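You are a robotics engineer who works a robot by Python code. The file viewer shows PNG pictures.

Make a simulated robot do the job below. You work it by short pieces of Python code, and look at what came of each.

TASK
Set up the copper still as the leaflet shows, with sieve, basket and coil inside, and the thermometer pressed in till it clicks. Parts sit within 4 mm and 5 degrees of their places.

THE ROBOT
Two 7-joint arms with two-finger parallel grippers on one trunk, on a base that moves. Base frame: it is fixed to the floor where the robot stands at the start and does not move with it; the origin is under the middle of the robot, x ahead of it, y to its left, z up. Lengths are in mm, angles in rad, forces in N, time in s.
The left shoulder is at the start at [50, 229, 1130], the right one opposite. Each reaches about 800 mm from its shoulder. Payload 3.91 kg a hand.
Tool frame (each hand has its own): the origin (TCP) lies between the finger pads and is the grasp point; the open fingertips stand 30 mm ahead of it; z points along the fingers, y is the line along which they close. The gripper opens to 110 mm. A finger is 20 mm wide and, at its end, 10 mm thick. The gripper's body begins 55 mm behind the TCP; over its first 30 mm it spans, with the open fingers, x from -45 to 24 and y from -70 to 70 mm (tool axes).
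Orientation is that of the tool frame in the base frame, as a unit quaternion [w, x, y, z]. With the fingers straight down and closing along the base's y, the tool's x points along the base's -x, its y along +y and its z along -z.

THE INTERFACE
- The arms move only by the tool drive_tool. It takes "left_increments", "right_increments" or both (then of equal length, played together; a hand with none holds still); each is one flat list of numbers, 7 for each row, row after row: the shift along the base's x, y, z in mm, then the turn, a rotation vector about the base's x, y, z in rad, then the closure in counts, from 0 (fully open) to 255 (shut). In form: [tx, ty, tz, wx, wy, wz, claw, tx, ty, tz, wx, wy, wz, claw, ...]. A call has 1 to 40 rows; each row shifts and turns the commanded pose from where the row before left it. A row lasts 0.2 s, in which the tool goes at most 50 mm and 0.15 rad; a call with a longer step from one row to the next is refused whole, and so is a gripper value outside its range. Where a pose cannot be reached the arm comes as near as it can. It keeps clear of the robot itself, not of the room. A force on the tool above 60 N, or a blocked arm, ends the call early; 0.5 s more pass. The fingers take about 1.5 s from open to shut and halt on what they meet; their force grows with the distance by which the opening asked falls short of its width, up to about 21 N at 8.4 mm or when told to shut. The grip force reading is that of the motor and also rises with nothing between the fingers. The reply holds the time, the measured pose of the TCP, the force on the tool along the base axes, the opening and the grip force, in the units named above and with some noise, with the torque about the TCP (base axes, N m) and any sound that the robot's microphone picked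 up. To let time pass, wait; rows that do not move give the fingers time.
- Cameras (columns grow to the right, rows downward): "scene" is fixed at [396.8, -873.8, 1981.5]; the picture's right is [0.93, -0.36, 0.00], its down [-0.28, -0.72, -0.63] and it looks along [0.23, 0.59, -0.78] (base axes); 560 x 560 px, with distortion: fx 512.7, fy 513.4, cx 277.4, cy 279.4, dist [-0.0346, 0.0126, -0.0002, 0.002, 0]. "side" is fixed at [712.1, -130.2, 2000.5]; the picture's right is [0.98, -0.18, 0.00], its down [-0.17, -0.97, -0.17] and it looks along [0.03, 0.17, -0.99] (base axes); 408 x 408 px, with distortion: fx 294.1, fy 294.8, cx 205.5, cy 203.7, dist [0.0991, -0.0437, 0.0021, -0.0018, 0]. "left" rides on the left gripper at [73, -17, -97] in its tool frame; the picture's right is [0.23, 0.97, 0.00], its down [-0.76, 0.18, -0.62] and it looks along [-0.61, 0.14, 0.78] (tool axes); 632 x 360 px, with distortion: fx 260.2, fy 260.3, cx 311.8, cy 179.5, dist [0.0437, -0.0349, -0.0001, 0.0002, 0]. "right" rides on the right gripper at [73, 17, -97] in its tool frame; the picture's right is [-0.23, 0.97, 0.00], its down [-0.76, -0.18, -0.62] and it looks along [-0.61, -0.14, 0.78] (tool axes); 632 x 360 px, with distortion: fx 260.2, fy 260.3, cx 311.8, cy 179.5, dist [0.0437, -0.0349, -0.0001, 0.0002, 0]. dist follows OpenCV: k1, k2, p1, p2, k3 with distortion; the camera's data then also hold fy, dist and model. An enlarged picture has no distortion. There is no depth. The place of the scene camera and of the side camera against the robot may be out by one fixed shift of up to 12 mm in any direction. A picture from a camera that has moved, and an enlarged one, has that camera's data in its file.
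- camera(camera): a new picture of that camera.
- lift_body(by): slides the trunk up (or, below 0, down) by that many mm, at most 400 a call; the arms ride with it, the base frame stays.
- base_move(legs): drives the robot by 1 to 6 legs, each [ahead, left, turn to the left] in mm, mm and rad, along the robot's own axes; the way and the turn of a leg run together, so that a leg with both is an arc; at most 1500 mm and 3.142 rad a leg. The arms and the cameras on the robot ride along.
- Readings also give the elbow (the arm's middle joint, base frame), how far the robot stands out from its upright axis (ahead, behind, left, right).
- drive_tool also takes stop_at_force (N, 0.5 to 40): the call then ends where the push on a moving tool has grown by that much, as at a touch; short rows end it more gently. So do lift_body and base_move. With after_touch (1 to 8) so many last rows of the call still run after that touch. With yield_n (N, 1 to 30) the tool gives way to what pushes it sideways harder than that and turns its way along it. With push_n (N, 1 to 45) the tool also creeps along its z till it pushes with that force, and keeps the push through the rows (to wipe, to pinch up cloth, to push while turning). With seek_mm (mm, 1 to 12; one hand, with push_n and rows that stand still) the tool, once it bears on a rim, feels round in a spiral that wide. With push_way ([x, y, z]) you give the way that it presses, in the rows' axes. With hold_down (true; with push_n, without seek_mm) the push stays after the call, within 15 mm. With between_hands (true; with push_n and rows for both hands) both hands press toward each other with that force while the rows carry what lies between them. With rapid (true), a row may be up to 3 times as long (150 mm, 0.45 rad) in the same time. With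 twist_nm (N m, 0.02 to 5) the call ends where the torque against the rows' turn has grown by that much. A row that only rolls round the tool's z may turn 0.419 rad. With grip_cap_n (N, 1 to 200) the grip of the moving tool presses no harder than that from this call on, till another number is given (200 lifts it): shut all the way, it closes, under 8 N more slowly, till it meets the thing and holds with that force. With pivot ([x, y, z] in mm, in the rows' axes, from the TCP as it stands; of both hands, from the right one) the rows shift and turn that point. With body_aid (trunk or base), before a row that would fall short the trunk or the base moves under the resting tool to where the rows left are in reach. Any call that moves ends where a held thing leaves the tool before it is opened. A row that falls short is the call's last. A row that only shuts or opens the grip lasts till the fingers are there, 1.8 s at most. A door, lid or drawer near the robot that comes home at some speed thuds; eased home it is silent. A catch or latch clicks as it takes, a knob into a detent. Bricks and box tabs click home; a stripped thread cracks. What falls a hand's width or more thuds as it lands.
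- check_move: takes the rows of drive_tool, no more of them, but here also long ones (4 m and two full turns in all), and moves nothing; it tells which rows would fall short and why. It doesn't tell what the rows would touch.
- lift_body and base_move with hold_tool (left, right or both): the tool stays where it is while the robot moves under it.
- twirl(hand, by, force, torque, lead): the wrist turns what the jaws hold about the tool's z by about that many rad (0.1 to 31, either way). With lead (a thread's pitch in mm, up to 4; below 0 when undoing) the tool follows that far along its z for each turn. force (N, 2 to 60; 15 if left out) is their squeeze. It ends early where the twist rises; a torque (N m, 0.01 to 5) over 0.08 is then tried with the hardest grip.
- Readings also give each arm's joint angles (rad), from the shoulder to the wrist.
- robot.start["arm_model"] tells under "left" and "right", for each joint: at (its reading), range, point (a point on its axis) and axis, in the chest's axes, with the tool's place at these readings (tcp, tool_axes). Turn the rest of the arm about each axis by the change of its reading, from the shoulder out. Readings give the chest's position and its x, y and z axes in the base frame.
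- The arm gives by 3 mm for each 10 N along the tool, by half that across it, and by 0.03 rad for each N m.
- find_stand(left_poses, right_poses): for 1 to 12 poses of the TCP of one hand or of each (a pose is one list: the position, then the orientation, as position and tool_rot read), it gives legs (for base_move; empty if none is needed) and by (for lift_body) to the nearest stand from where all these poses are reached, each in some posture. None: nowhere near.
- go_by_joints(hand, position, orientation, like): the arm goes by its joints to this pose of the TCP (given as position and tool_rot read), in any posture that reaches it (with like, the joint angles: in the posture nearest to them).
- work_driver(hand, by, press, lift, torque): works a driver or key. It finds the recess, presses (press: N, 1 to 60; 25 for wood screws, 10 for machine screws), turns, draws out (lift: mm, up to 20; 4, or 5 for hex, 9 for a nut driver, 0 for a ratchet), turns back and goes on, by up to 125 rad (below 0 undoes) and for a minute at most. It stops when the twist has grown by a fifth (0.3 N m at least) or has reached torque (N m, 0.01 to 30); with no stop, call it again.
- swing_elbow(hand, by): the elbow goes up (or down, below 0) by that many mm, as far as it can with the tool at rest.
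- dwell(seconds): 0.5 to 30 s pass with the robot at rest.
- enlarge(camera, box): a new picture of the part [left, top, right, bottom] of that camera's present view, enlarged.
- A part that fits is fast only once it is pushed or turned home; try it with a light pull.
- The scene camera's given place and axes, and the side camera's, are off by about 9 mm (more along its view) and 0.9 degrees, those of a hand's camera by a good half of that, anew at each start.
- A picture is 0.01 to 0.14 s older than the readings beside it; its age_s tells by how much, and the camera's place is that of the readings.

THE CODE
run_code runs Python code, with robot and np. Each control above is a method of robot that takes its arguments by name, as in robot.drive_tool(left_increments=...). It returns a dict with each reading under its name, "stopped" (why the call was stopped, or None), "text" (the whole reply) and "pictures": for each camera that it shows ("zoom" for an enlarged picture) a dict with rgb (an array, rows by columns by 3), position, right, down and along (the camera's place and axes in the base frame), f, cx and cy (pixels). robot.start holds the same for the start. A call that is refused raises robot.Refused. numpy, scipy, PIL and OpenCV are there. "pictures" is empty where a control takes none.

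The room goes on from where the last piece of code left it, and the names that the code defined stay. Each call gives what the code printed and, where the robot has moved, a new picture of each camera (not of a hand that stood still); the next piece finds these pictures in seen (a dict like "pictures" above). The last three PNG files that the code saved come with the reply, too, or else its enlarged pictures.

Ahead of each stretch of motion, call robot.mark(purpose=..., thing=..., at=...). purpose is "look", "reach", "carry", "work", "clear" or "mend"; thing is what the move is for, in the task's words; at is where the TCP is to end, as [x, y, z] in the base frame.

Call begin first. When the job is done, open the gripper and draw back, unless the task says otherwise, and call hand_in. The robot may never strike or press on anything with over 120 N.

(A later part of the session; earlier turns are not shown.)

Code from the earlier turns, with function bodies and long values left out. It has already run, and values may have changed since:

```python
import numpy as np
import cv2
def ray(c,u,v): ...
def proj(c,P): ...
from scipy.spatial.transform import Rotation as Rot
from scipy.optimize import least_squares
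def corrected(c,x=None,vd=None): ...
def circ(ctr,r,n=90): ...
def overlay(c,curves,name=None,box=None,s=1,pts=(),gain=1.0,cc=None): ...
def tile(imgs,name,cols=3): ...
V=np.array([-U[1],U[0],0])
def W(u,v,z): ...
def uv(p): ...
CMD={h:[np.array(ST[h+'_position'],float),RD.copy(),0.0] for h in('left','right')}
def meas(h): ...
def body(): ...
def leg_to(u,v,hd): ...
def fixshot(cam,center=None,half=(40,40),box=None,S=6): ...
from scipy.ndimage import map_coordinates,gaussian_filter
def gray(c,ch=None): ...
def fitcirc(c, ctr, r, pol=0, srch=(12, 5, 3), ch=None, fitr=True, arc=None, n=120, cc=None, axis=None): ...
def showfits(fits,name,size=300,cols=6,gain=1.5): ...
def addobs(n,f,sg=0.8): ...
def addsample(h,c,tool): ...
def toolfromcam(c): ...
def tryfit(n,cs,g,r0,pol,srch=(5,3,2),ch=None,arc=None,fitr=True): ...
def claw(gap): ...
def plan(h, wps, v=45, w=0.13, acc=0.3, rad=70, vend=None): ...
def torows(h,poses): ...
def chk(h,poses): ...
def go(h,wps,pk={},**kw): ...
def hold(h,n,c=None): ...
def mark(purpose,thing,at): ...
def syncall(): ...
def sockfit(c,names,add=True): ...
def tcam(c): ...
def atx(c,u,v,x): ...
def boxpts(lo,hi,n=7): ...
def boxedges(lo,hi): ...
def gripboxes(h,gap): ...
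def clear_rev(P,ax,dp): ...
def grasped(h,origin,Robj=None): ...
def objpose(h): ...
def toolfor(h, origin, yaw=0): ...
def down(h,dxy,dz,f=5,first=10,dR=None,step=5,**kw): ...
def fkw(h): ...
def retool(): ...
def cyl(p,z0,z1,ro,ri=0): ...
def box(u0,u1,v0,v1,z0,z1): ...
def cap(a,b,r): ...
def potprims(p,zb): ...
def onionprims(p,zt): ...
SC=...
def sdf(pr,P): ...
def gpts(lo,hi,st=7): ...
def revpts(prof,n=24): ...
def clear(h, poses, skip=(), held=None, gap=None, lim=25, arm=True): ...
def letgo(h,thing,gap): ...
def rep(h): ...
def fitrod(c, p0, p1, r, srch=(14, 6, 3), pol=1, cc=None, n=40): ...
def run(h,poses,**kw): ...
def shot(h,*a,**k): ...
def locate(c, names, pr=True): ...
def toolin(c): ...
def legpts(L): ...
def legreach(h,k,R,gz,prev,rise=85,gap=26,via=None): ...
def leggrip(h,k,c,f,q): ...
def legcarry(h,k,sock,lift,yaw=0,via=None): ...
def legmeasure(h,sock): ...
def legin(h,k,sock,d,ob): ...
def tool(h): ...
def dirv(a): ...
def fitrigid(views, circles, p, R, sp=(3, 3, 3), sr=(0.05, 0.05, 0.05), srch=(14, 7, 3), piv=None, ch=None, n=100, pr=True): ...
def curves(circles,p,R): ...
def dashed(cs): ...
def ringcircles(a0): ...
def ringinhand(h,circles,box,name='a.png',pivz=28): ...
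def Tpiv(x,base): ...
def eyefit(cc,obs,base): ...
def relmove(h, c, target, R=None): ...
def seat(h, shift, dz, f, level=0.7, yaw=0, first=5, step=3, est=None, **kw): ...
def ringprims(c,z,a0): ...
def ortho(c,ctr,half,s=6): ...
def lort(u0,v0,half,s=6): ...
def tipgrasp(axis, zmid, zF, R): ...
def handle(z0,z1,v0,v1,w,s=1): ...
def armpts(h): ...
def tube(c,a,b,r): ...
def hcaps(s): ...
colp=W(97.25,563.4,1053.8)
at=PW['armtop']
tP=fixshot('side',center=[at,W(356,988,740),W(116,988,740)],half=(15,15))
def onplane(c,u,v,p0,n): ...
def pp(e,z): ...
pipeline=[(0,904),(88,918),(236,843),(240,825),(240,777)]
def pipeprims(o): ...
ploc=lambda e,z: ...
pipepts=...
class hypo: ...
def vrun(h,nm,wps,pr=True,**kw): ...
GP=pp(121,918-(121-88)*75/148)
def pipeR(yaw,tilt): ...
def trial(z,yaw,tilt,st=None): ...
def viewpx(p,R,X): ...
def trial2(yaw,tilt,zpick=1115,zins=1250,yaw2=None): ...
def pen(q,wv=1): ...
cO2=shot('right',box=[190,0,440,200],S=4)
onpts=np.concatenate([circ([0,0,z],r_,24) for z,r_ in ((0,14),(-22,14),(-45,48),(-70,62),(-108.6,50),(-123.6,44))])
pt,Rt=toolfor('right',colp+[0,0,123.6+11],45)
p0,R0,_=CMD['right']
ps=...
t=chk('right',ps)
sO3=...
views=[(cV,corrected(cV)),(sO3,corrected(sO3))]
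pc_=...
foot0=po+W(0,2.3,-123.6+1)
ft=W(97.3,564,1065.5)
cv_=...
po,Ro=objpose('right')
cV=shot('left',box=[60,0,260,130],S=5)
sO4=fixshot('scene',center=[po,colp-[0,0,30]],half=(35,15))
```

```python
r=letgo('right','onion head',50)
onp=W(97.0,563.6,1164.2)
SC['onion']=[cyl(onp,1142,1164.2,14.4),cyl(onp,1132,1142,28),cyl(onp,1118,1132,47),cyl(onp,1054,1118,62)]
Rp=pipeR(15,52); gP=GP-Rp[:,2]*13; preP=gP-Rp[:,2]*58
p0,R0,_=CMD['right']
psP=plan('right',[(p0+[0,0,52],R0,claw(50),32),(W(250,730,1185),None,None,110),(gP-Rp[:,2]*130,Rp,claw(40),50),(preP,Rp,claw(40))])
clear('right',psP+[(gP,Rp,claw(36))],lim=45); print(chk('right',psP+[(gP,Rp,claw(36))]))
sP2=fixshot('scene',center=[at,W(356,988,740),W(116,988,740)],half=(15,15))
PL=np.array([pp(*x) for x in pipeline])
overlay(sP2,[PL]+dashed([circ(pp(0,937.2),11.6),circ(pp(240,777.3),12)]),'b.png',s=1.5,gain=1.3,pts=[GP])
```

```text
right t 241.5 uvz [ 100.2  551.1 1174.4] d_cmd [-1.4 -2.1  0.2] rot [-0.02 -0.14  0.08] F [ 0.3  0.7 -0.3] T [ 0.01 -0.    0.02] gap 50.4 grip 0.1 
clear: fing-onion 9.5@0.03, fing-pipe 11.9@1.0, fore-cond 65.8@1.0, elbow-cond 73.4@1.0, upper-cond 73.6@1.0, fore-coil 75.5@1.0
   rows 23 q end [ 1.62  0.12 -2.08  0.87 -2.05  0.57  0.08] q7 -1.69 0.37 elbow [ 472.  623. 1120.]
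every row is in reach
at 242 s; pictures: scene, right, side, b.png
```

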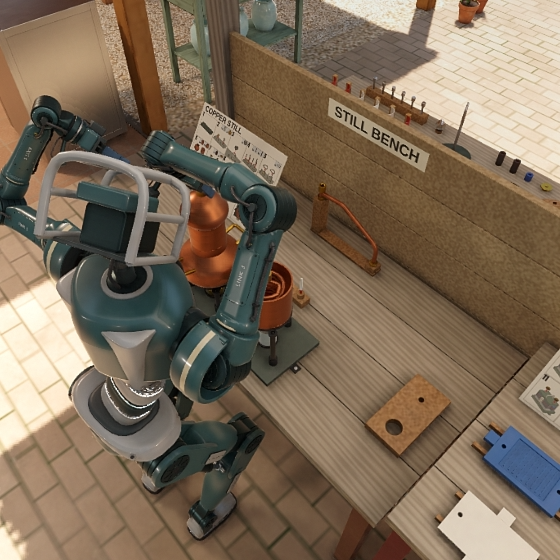

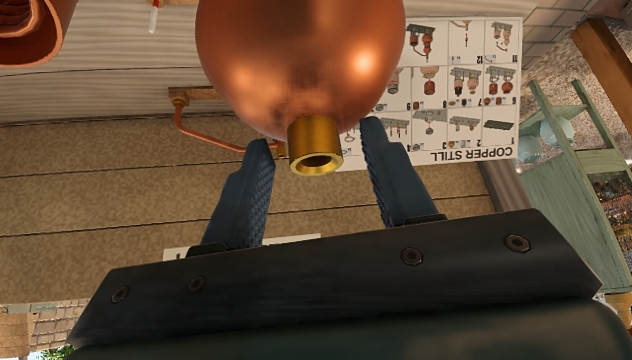

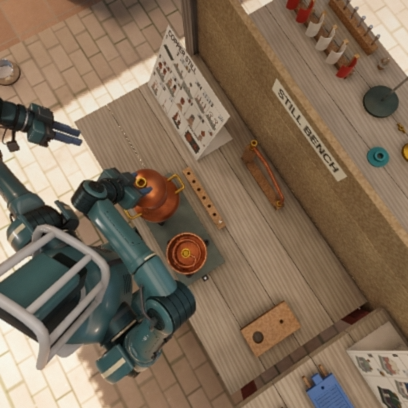

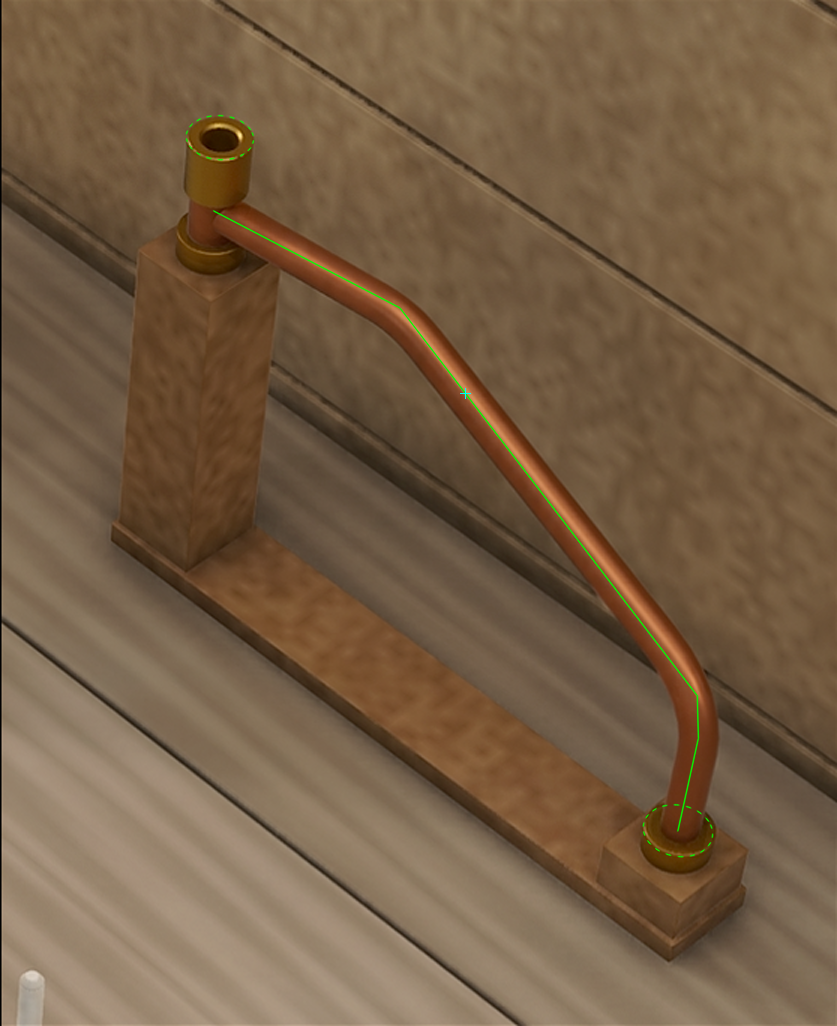

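```python
mark('reach','pipe',gP)
r=run('right',psP); body()
cPp=shot('right',box=[150,0,480,260],S=4)
overlay(cPp,[np.linspace(PL[i],PL[i+1],10) for i in range(4)]+dashed([circ(pp(0,937.2),11.6),circ(pp(240,777.3),12)]),'a.png',s=1.2,gain=1.3,pts=[GP])
cV=shot('left',box=[60,20,200,140],S=6); sO5=fixshot('scene',center=[onp],half=(35,35)); tO5=fixshot('side',center=[onp],half=(25,25))
for nm,c in (('scene',sO5),('side',tO5)):
    f=fitcirc(c,onp,14.3,srch=(8,4,2)); print(nm,uv(f['P']),round(f['r'],2),f['inl'])
cv_=dashed([circ(onp,14.3),circ(onp-[0,0,22],14.3)])
tile([overlay(cV,cv_,None,gain=1.3),overlay(sO5,cv_,None,gain=1.3),overlay(tO5,cv_,None,gain=1.3,s=1.3)],'b.png',3)
```

```text
right t 246.4 uvz [252.6 933.1 944.8] d_cmd [ 0.4 -0.8 -0.2] rot [-0.43 -0.04  0.11] F [-0.2  0.5 -0.2] T [-0.01 -0.03  0.01] gap 39.5 grip 0.1 
base uv [272.9 231.1] hd 7.6 chest z 1116.9 elbows [-261.  185. 1078.] [ 521.  618. 1160.] qL [2.525, 1.78, -1.546, 2.136, -0.976, 1.721, -2.674] qR [1.733, 0.272, -2.04, 1.227, -2.192, 0.716, 0.253]
scene [  99.49  563.04 1164.2 ] 14.53 0.8416666666666667
side [  98.94  562.78 1164.2 ] 14.33 0.9333333333333333
at 246 s; pictures: scene, right, side, a.png
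```

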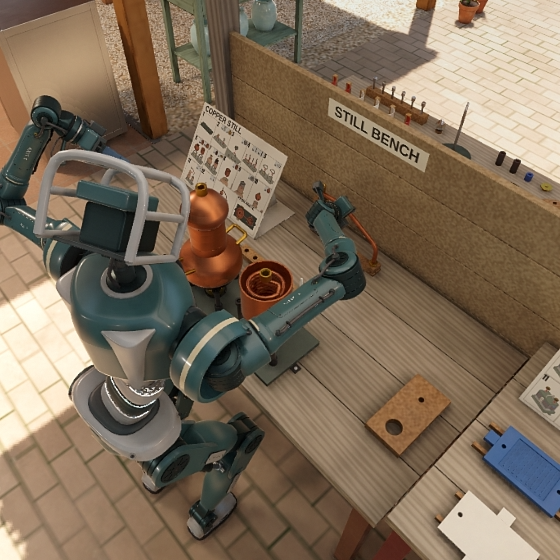

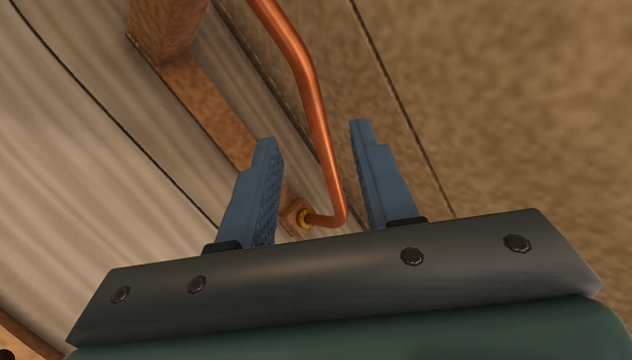

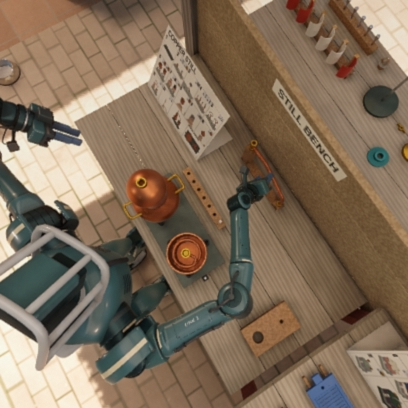

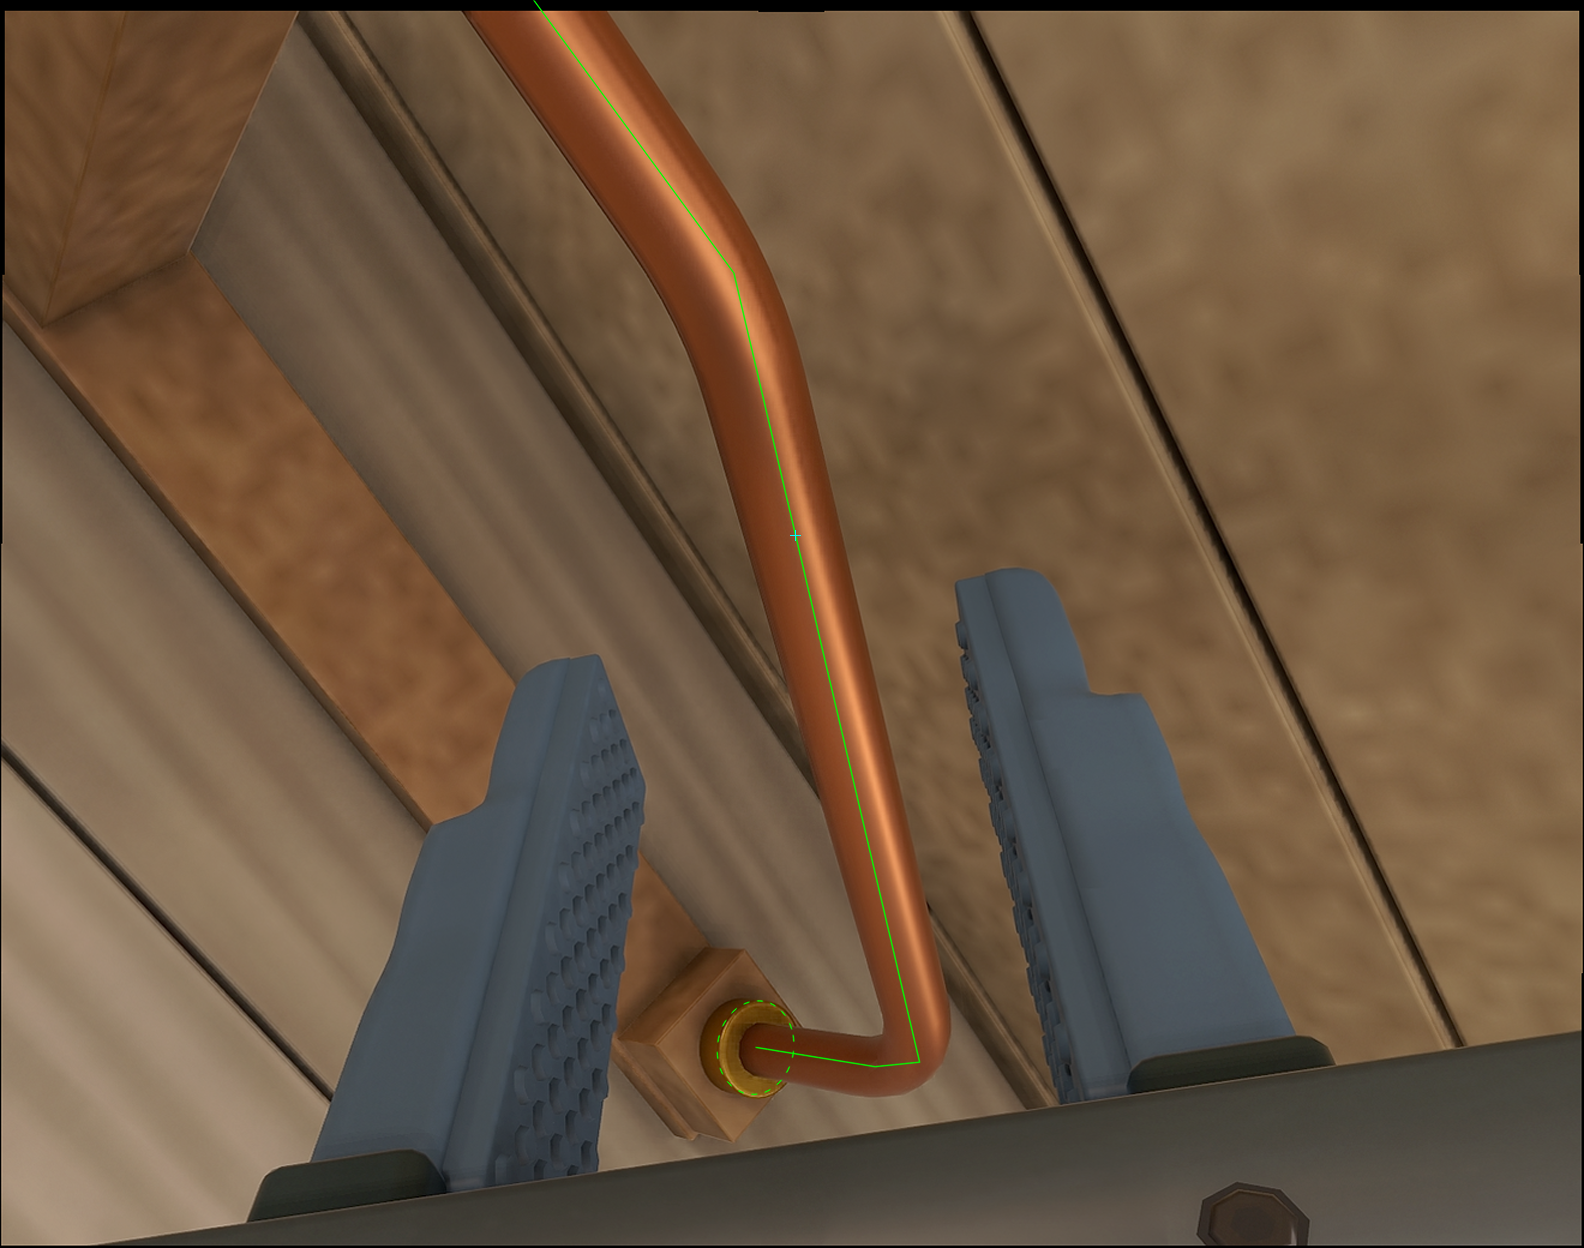

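View /workdir/runs/start0/b.png

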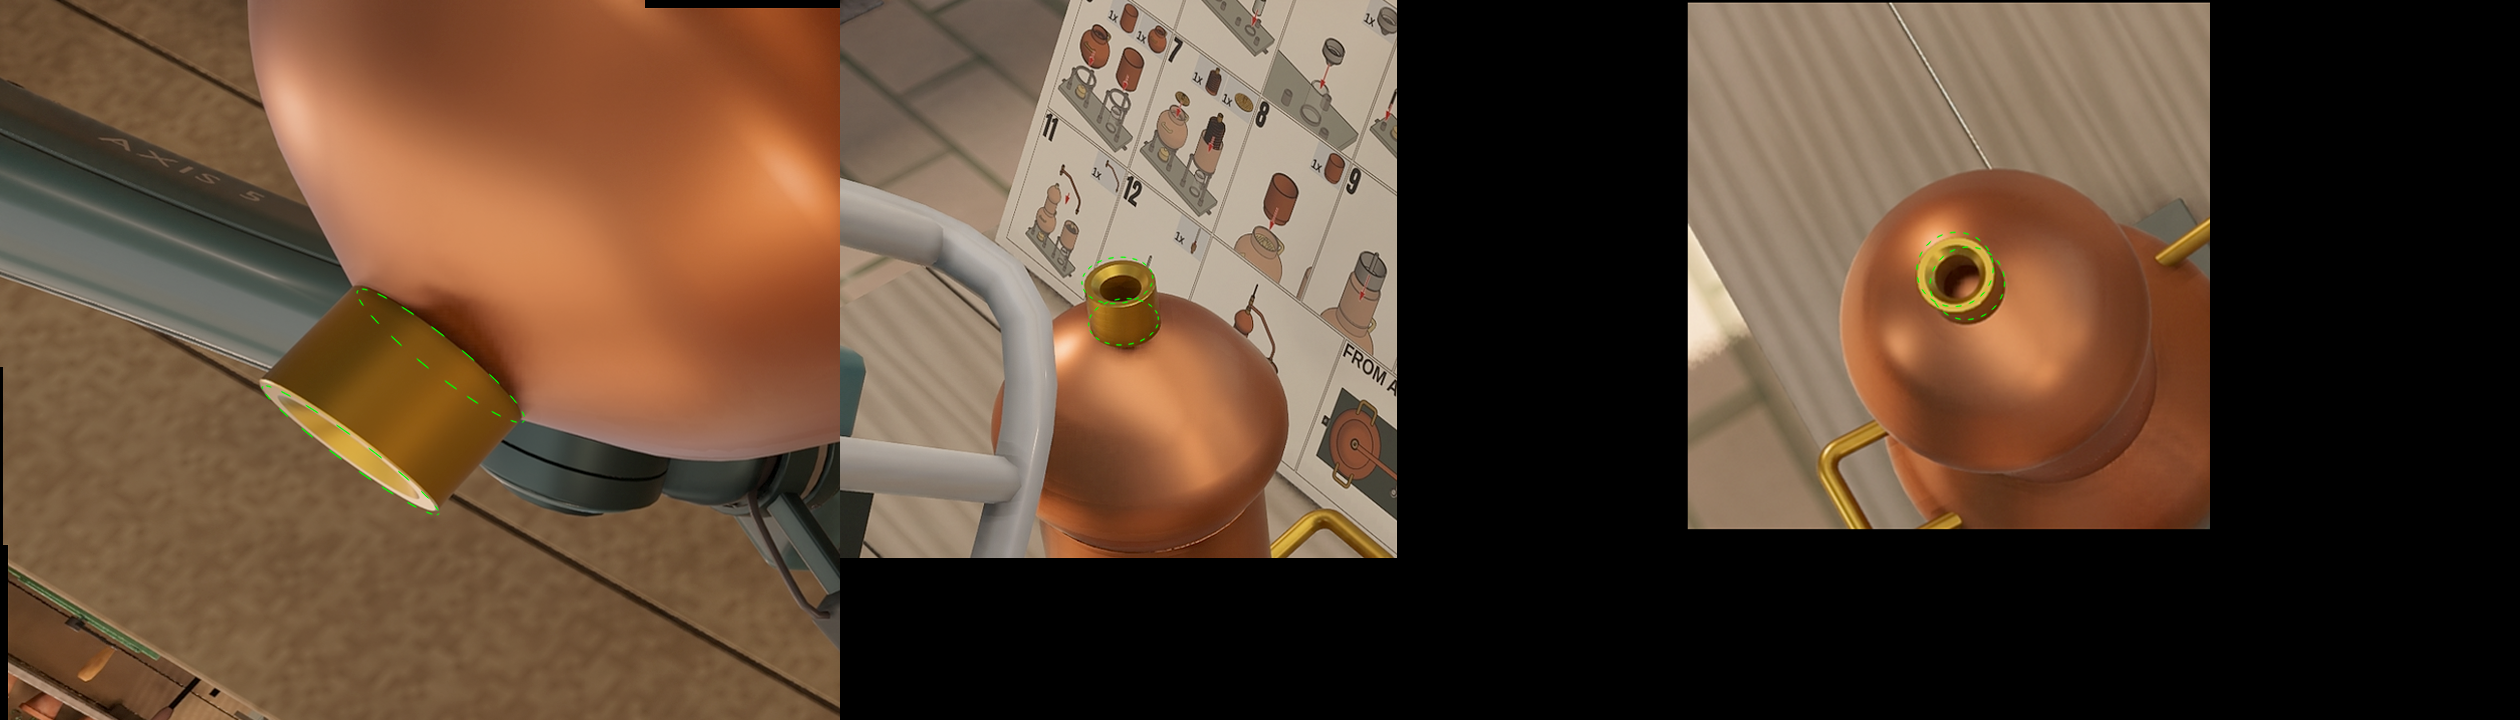

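```python
def tubeedges(c,cc,A,B,r,srch,n=30):
    o=np.array(cc['position']); X=np.linspace(A,B,n); d=(B-A)/np.linalg.norm(B-A); w=X-o; w-=np.outer(w@d,d); D=np.linalg.norm(w,axis=1)[:,None]; nn=np.cross(d,w/D); out=[]
    g=c['rgb'].astype(float); g=np.stack([cv2.GaussianBlur(g[...,k],(0,0),1.0) for k in range(3)],-1)
    for s in (1,-1):
        q=proj(cc,X+s*nn*r*np.sqrt(1-(r/D)**2)-w/D*r*r/D); N=proj(cc,X+s*nn*(r+1))-proj(cc,X+s*nn*r); T=q[-1]-q[0]; T/=np.linalg.norm(T); N=N-np.outer(N@T,T); N/=np.linalg.norm(N,axis=1)[:,None]
        ts=np.arange(-srch,srch+.01,.25); S_=q[:,None]+N[:,None]*ts[None,:,None]
        pf=np.stack([map_coordinates(g[...,k],[S_[...,1],S_[...,0]],order=1,mode='nearest') for k in range(3)],-1); rg_=(pf[...,0]-pf[...,1])/(pf.sum(-1)+20)
        j=(-np.gradient(rg_,axis=1)).argmax(1); E=q+N*ts[j][:,None]; out+=[tuple(e) for e,jj in zip(E,j) if 0<jj<len(ts)-1]
    return out
def linedist(cc,E,A,B):
    d=(B-A)/np.linalg.norm(B-A); o=np.array(cc['position']); out=[]
    for u_,v_ in E:
        _,w=ray(cc,u_,v_); n=np.cross(w,d); out.append(abs((A-o)@n)/np.linalg.norm(n))
    return np.array(out)
vs=[(sP2,corrected(sP2),6),(tP,corrected(tP),5),(cPp,corrected(cPp),12)]
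def L(x): return pp(105,x[0]+x[1]*(-16))+V*(x[2]-16*x[3]),pp(215,x[0]+x[1]*94)+V*(x[2]+94*x[3])
x=np.array([GP[2],-0.495,0,0,6.8])
for it in range(2):
    Es=[tubeedges(c,cc,*L(x),x[4],s_) for c,cc,s_ in vs]
    s=least_squares(lambda y:np.concatenate([linedist(cc,E,*L(y))-y[4] for (c,cc,_),E in zip(vs,Es)]+[[y[3]*600,y[2]*0.5]]),x,loss='cauchy',f_scale=0.3,x_scale=[1,.01,1,.01,1]); x=s.x
    print(x.round(4),np.degrees(np.arctan(x[1])),[ (len(E),np.median(np.abs(linedist(cc,E,*L(x))-x[4])).round(2)) for (c,cc,_),E in zip(vs,Es)])
A1,B1=L(x); aP=(B1-A1)/np.linalg.norm(B1-A1); GP=pp(121,x[0])+V*x[2]; print(uv(aP),uv(GP))
Rp2=pipeR(15,52); print(np.degrees(Rot.from_matrix(Rp2@Rp.T).magnitude()))
# the same from the hand camera alone, as offset along the closing line
Eh=Es[2]; yv=Rp2[:,1]
s=least_squares(lambda y:linedist(vs[2][1],Eh,A1+yv*y[0],B1+yv*y[1])-y[2],[0,0,6.8],loss='cauchy',f_scale=0.3); print('hand only',s.x)
```

```text
[900.36  -0.47   0.28   0.     6.53] -25.358850811295913 [(60, np.float64(0.09)), (60, np.float64(0.3)), (60, np.float64(0.24))]
[900.39  -0.47   0.27   0.     6.54] -25.365521953753188 [(60, np.float64(0.11)), (60, np.float64(0.32)), (60, np.float64(0.22))]
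[ 0.9   0.   -0.43] [237.7  988.27 900.39]
1.1564063885133646
hand only [-0.01  0.04  6.75]
at 246 s; pictures: none, as the robot has not moved
```

```python
Rp=Rp2; gP=GP-Rp[:,2]*12
g=relmove('right',cPp,gP,Rp)
ps=plan('right',[(g[0],g[1],claw(30))],v=25); ps.append((g[0],g[1],255))
mark('reach','pipe',g[0])
r=run('right',ps)
cP2=shot('right',box=[150,0,480,260],S=4)
pipeline=[(0,904),(88,916),(236,845.8),(240,825),(240,777)]; PL=np.array([pp(*x) for x in pipeline])
overlay(cP2,[np.linspace(PL[i],PL[i+1],10) for i in range(4)]+dashed([circ(pp(0,937.2),11.6),circ(pp(240,777.3),12)]),'a.png',s=1.2,gain=1.3,pts=[GP])
sP3=fixshot('scene',center=[at,W(356,988,740),W(116,988,740)],half=(15,15))
overlay(sP3,[PL]+dashed([circ(pp(0,937.2),11.6),circ(pp(240,777.3),12)]),'b.png',s=1.5,gain=1.3,pts=[GP])
```

```text
right t 248.4 uvz [241.  977.8 908. ] d_cmd [ 1.  -2.5  0.1] rot [-0.08 -0.16 -0.06] F [-0.2  0.3  0.3] T [0.02 0.   0.  ] gap 13.1 grip 20.4
at 248 s; pictures: scene, right, side, a.png, b.png
```

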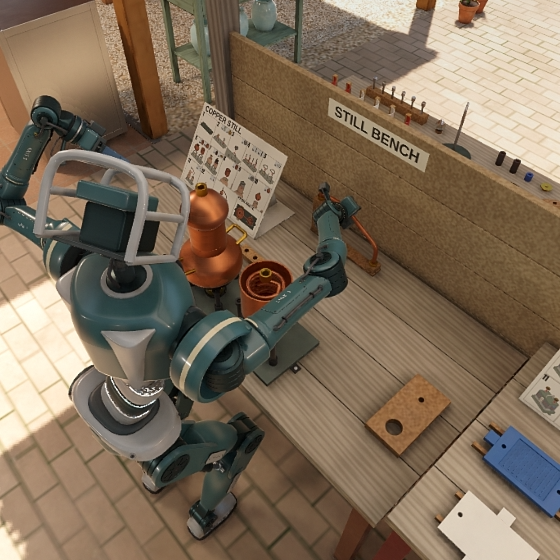

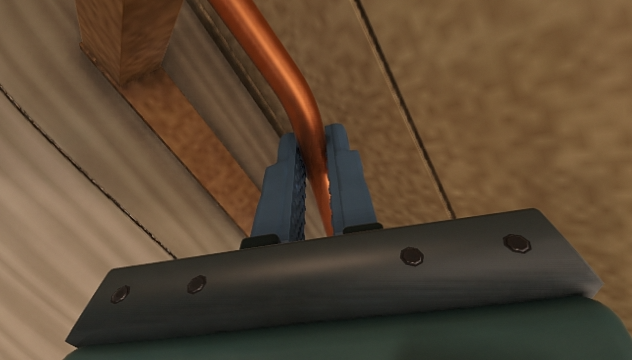

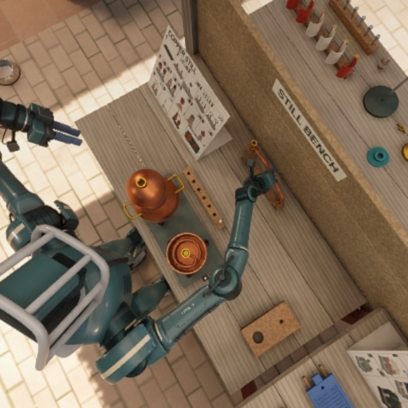

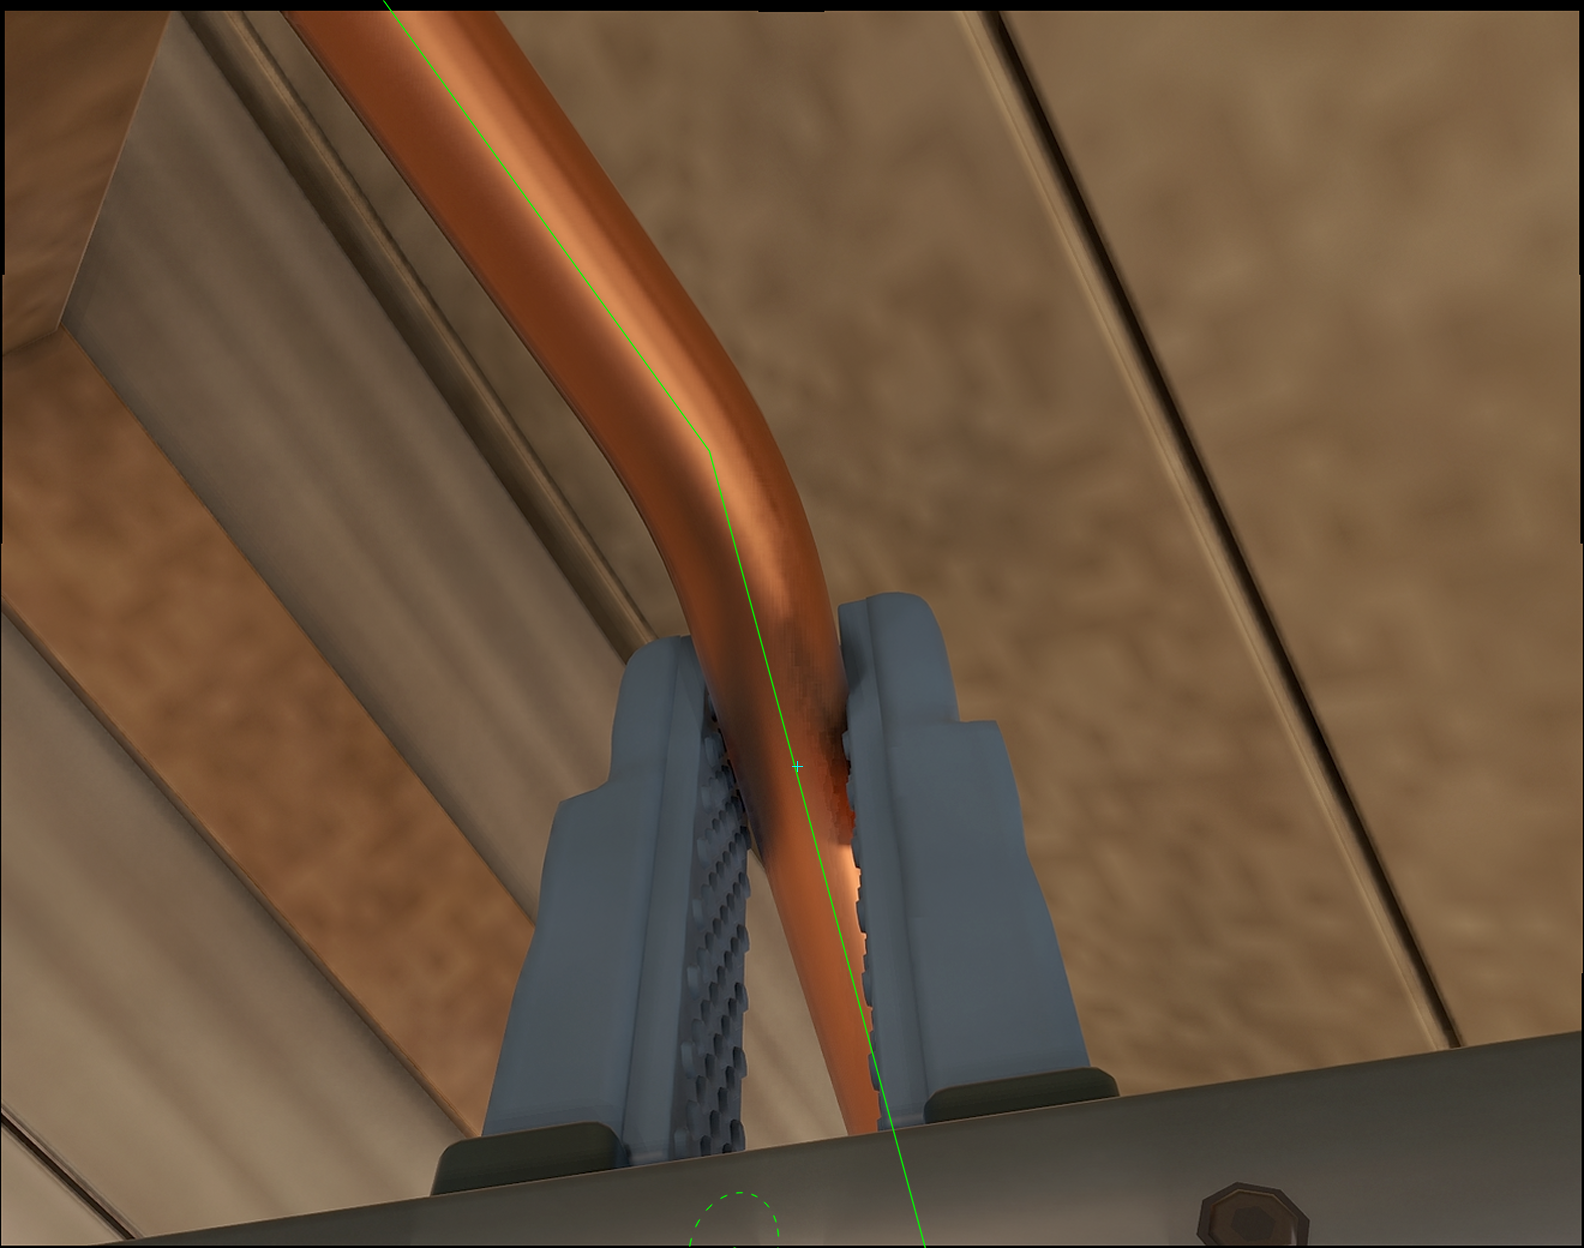

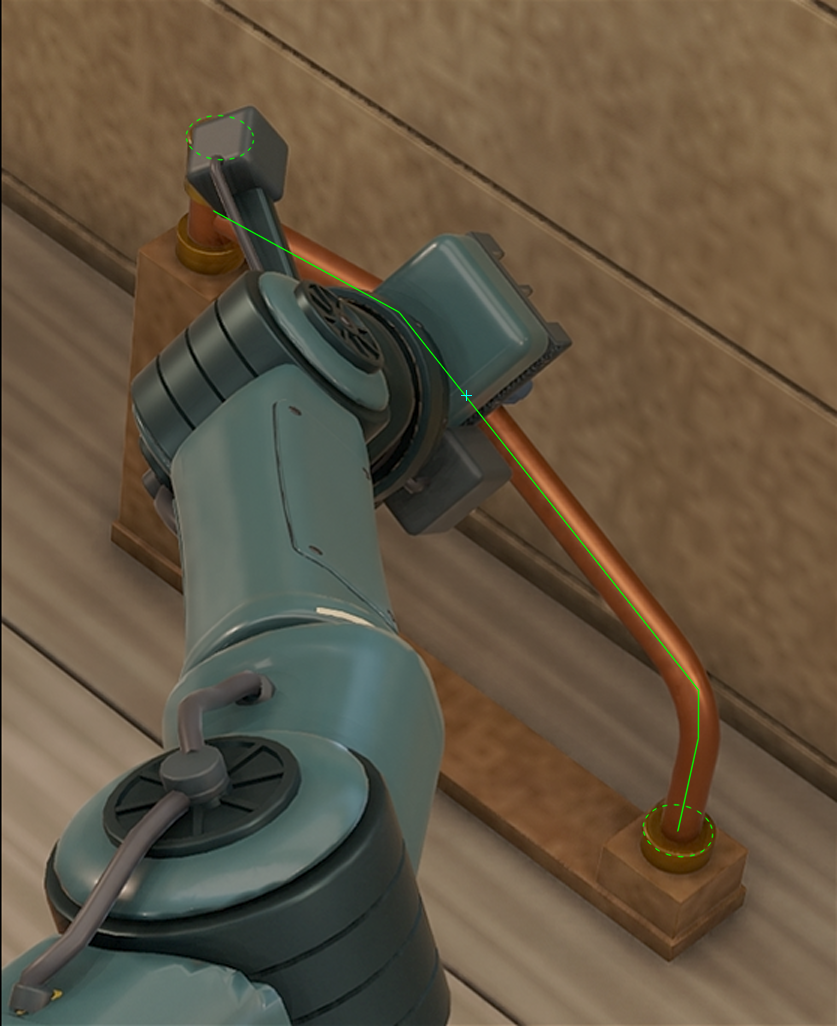

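```python
grasped('right',pp(0,885.7)); SC.pop('pipe',None)
dP=W(97.9,563.1,1164.5)-pp(0,885.7)
p0,R0,_=CMD['right']
mark('carry','pipe',p0+dP)
ps=plan('right',[(p0+[0,0,40],None,None)],v=12,acc=0.5)
r=run('right',ps)
po,Ro=objpose('right'); print(uv(po))
cP3=shot('right',box=[150,0,480,260],S=4)
sP4=fixshot('scene',center=[at+[0,0,40],W(356,988,740),W(116,988,740)],half=(15,15)); tP4=fixshot('side',center=[at+[0,0,40],W(356,988,740),W(116,988,740)],half=(15,15))
def pipecv(po,Ro):
    T=lambda X:po+np.array(X)@Ro.T
    return [T(np.linspace(ploc(*pipeline[i]),ploc(*pipeline[i+1]),10)) for i in range(4)]+dashed([T(circ(ploc(e,z),r_)) for e,z,r_ in ((0,937.2,11.6),(0,885.7,12),(240,768.1,12),(0,870,6),(240,752.4,6))])
tile([cP2['rgb'][:,120:1020],cP3['rgb'][:,120:1020]],'a.png',2)
tile([overlay(sP4,pipecv(po,Ro),None,s=1.7,gain=1.4),overlay(tP4,pipecv(po,Ro),None,s=2,gain=1.4)],'b.png',2)
```

```text
in tool [106.53 -49.54  46.25]
right t 249.7 uvz [240.4 978.8 948.6] d_cmd [ 0.5 -1.5  0.7] rot [-0.2  -0.25 -0.  ] F [ 1.1  0.9 -1.6] T [-0.03 -0.02 -0.01] gap 13.1 grip 21.0 
[116.35 988.53 925.98]
at 250 s; pictures: scene, right, side, a.png, b.png
```

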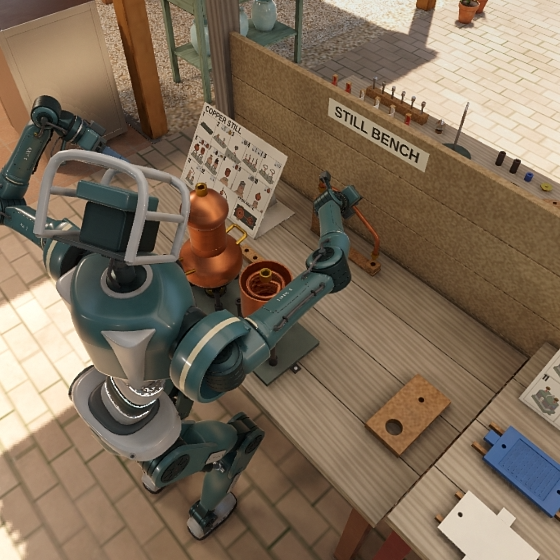

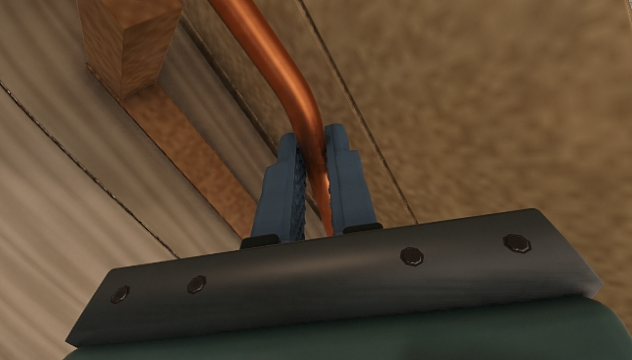

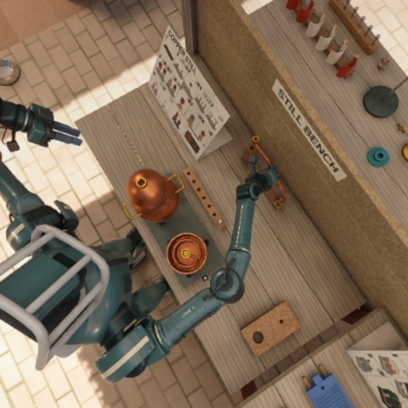

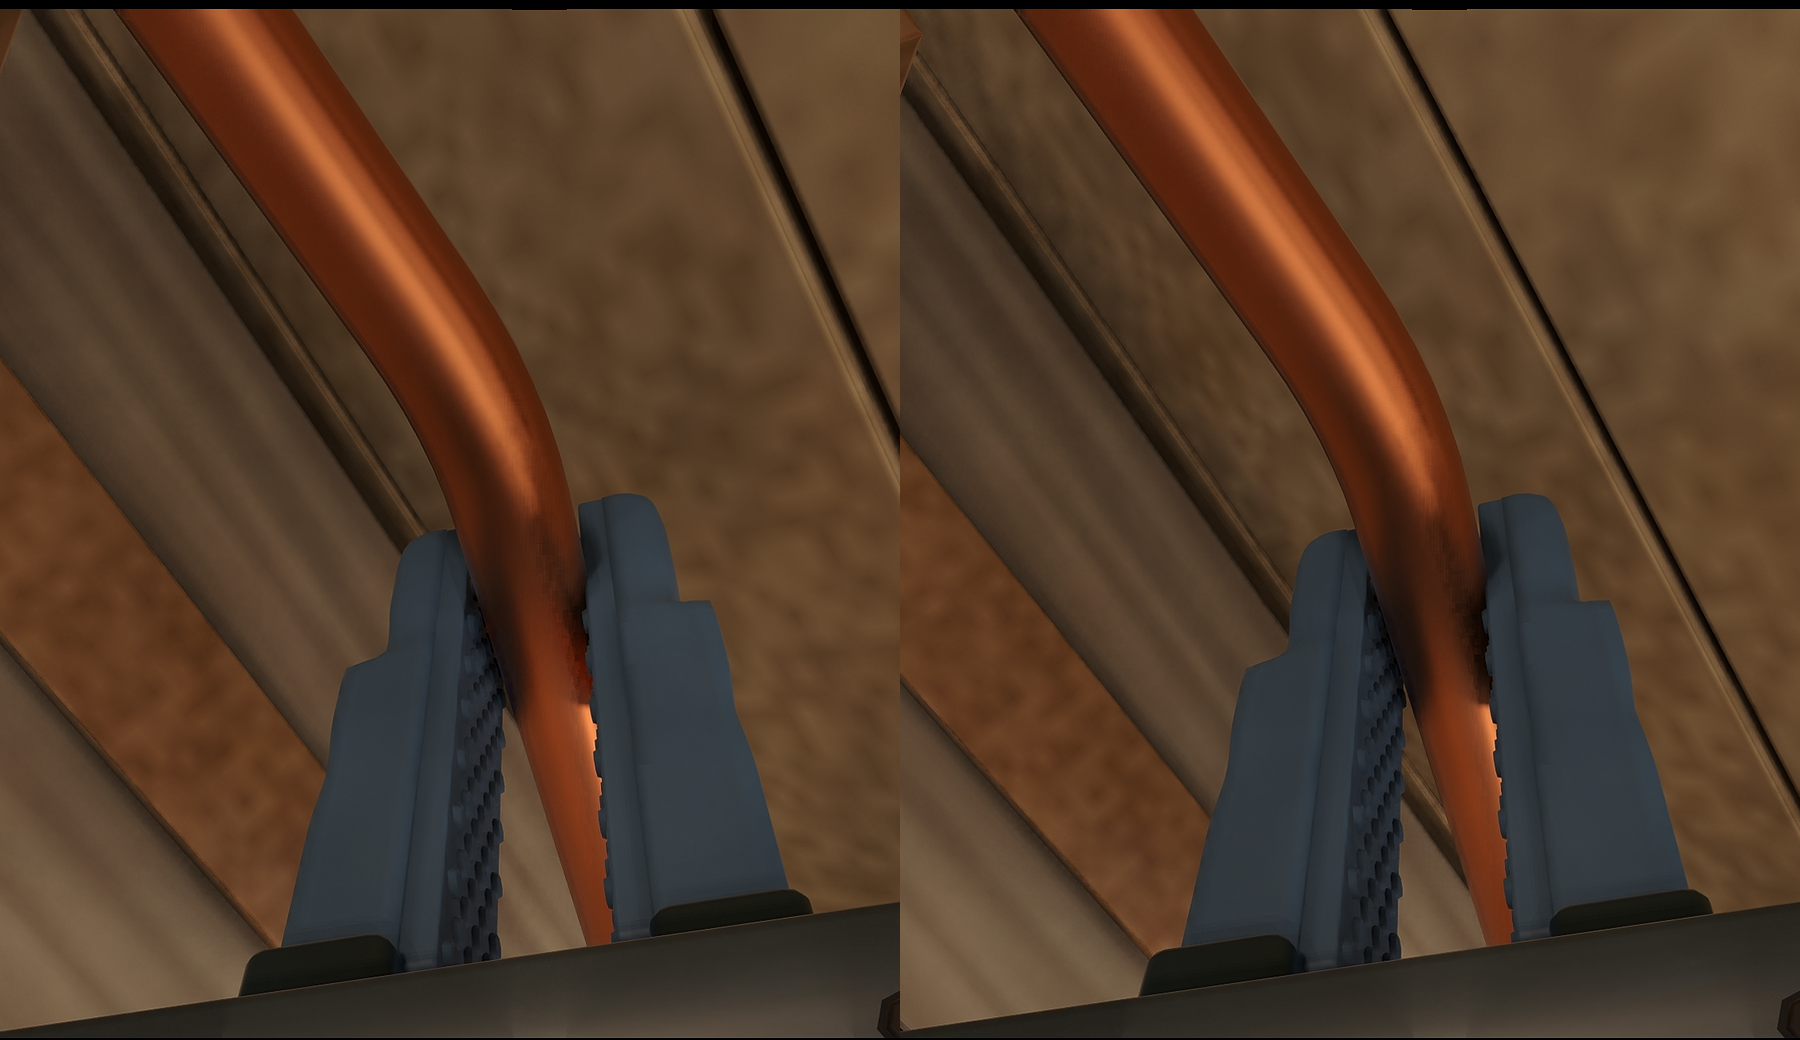

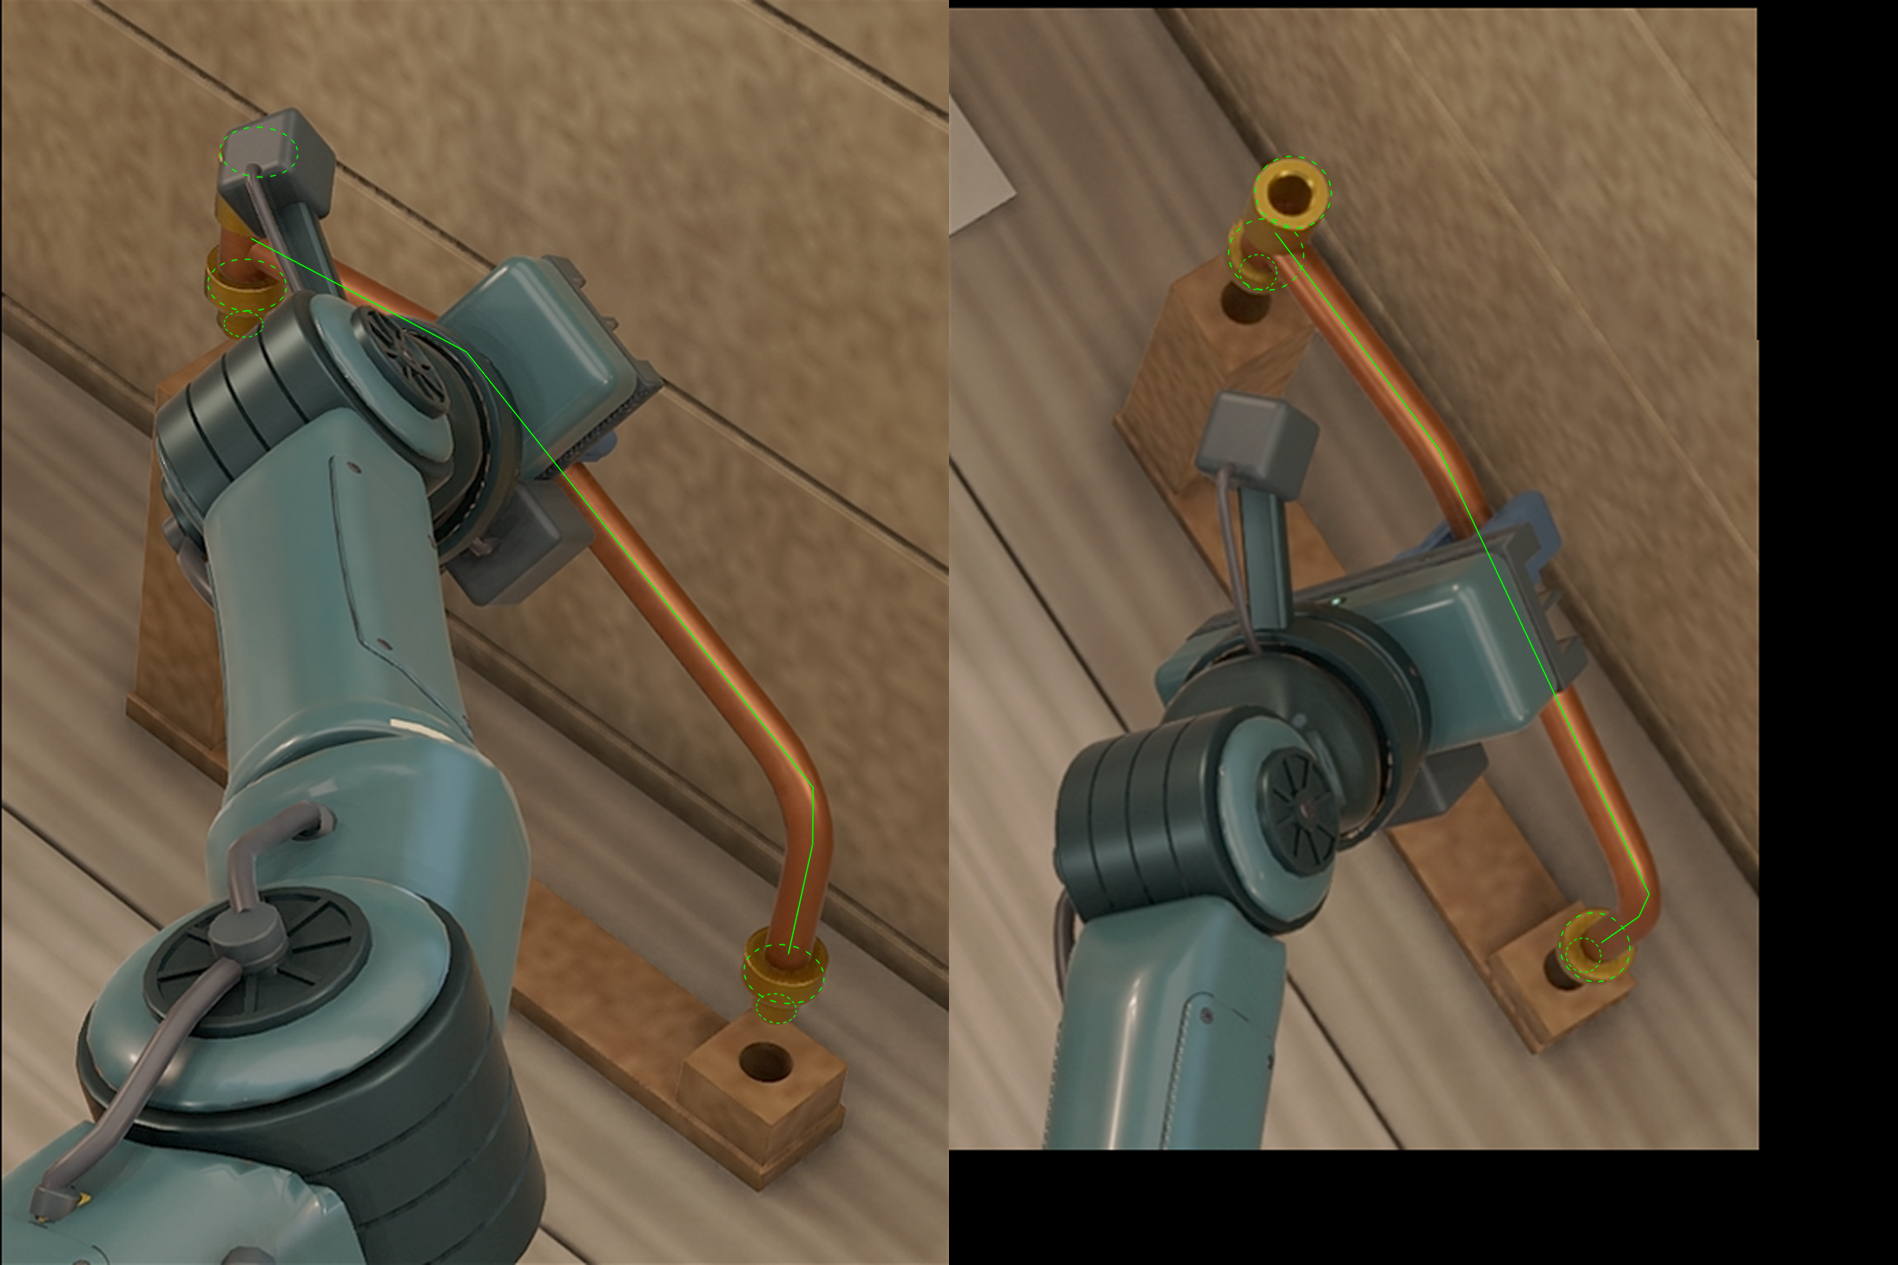

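```python
tgtP=W(97.8,563.1,1164.5)
pt,Rt=toolfor('right',tgtP+[0,0,27],0)
p0,R0,_=CMD['right']
ps=plan('right',[(np.r_[(p0+(pt-p0)*0.45)[:2],1215],None,None,130),(pt+[0,0,26],Rt,None,22),(pt,Rt,None)],v=42,acc=0.22)
clear('right',ps,held=pipepts,gap=13,lim=35); t=chk('right',ps); print(t)
if t.startswith('every'):
    r=run('right',ps); body()
    po,Ro=objpose('right'); print(uv(po),uv(po+Ro@ploc(240,768.1)))
    cP4=shot('right',box=[150,0,480,260],S=4); cV=shot('left',box=[50,40,190,170],S=6)
    coilp=W(337.0,562.8,1047.5); onp=W(98.3,563.3,1163.8)
    sP5=fixshot('scene',center=[po+[0,0,55],coilp-[0,0,20]],half=(20,15)); tP5=fixshot('side',center=[po+[0,0,55],coilp],half=(15,15))
    cv_=pipecv(po,Ro)+dashed([circ(onp,14.3),circ(coilp,14.3)])
    overlay(cV,cv_,'a.png',s=1.4,gain=1.3); overlay(sP5,cv_,'b.png',s=1.8,gain=1.3); overlay(tP5,cv_,'c.png',s=1.8,gain=1.3)
```

```text
clear: held-coil 8.3@1.0, held-onion 9.6@1.0, held-pstand 28.7@0.0
   rows 18 q end [ 2.58  0.31 -1.55  2.13 -1.48  1.47  0.67] q7 -0.0 0.67 elbow [ 549.  480. 1372.]
right hand would fall short: row 15, 16, 17 (row 15: the arm would meet the robot's body; short by 23.0 mm and 0.0 rad; the last pose is in reach with the trunk moved by -100.0 mm; with body_aid the robot looks for a place from which the rows are in reach)
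at 250 s; pictures: scene, side
```

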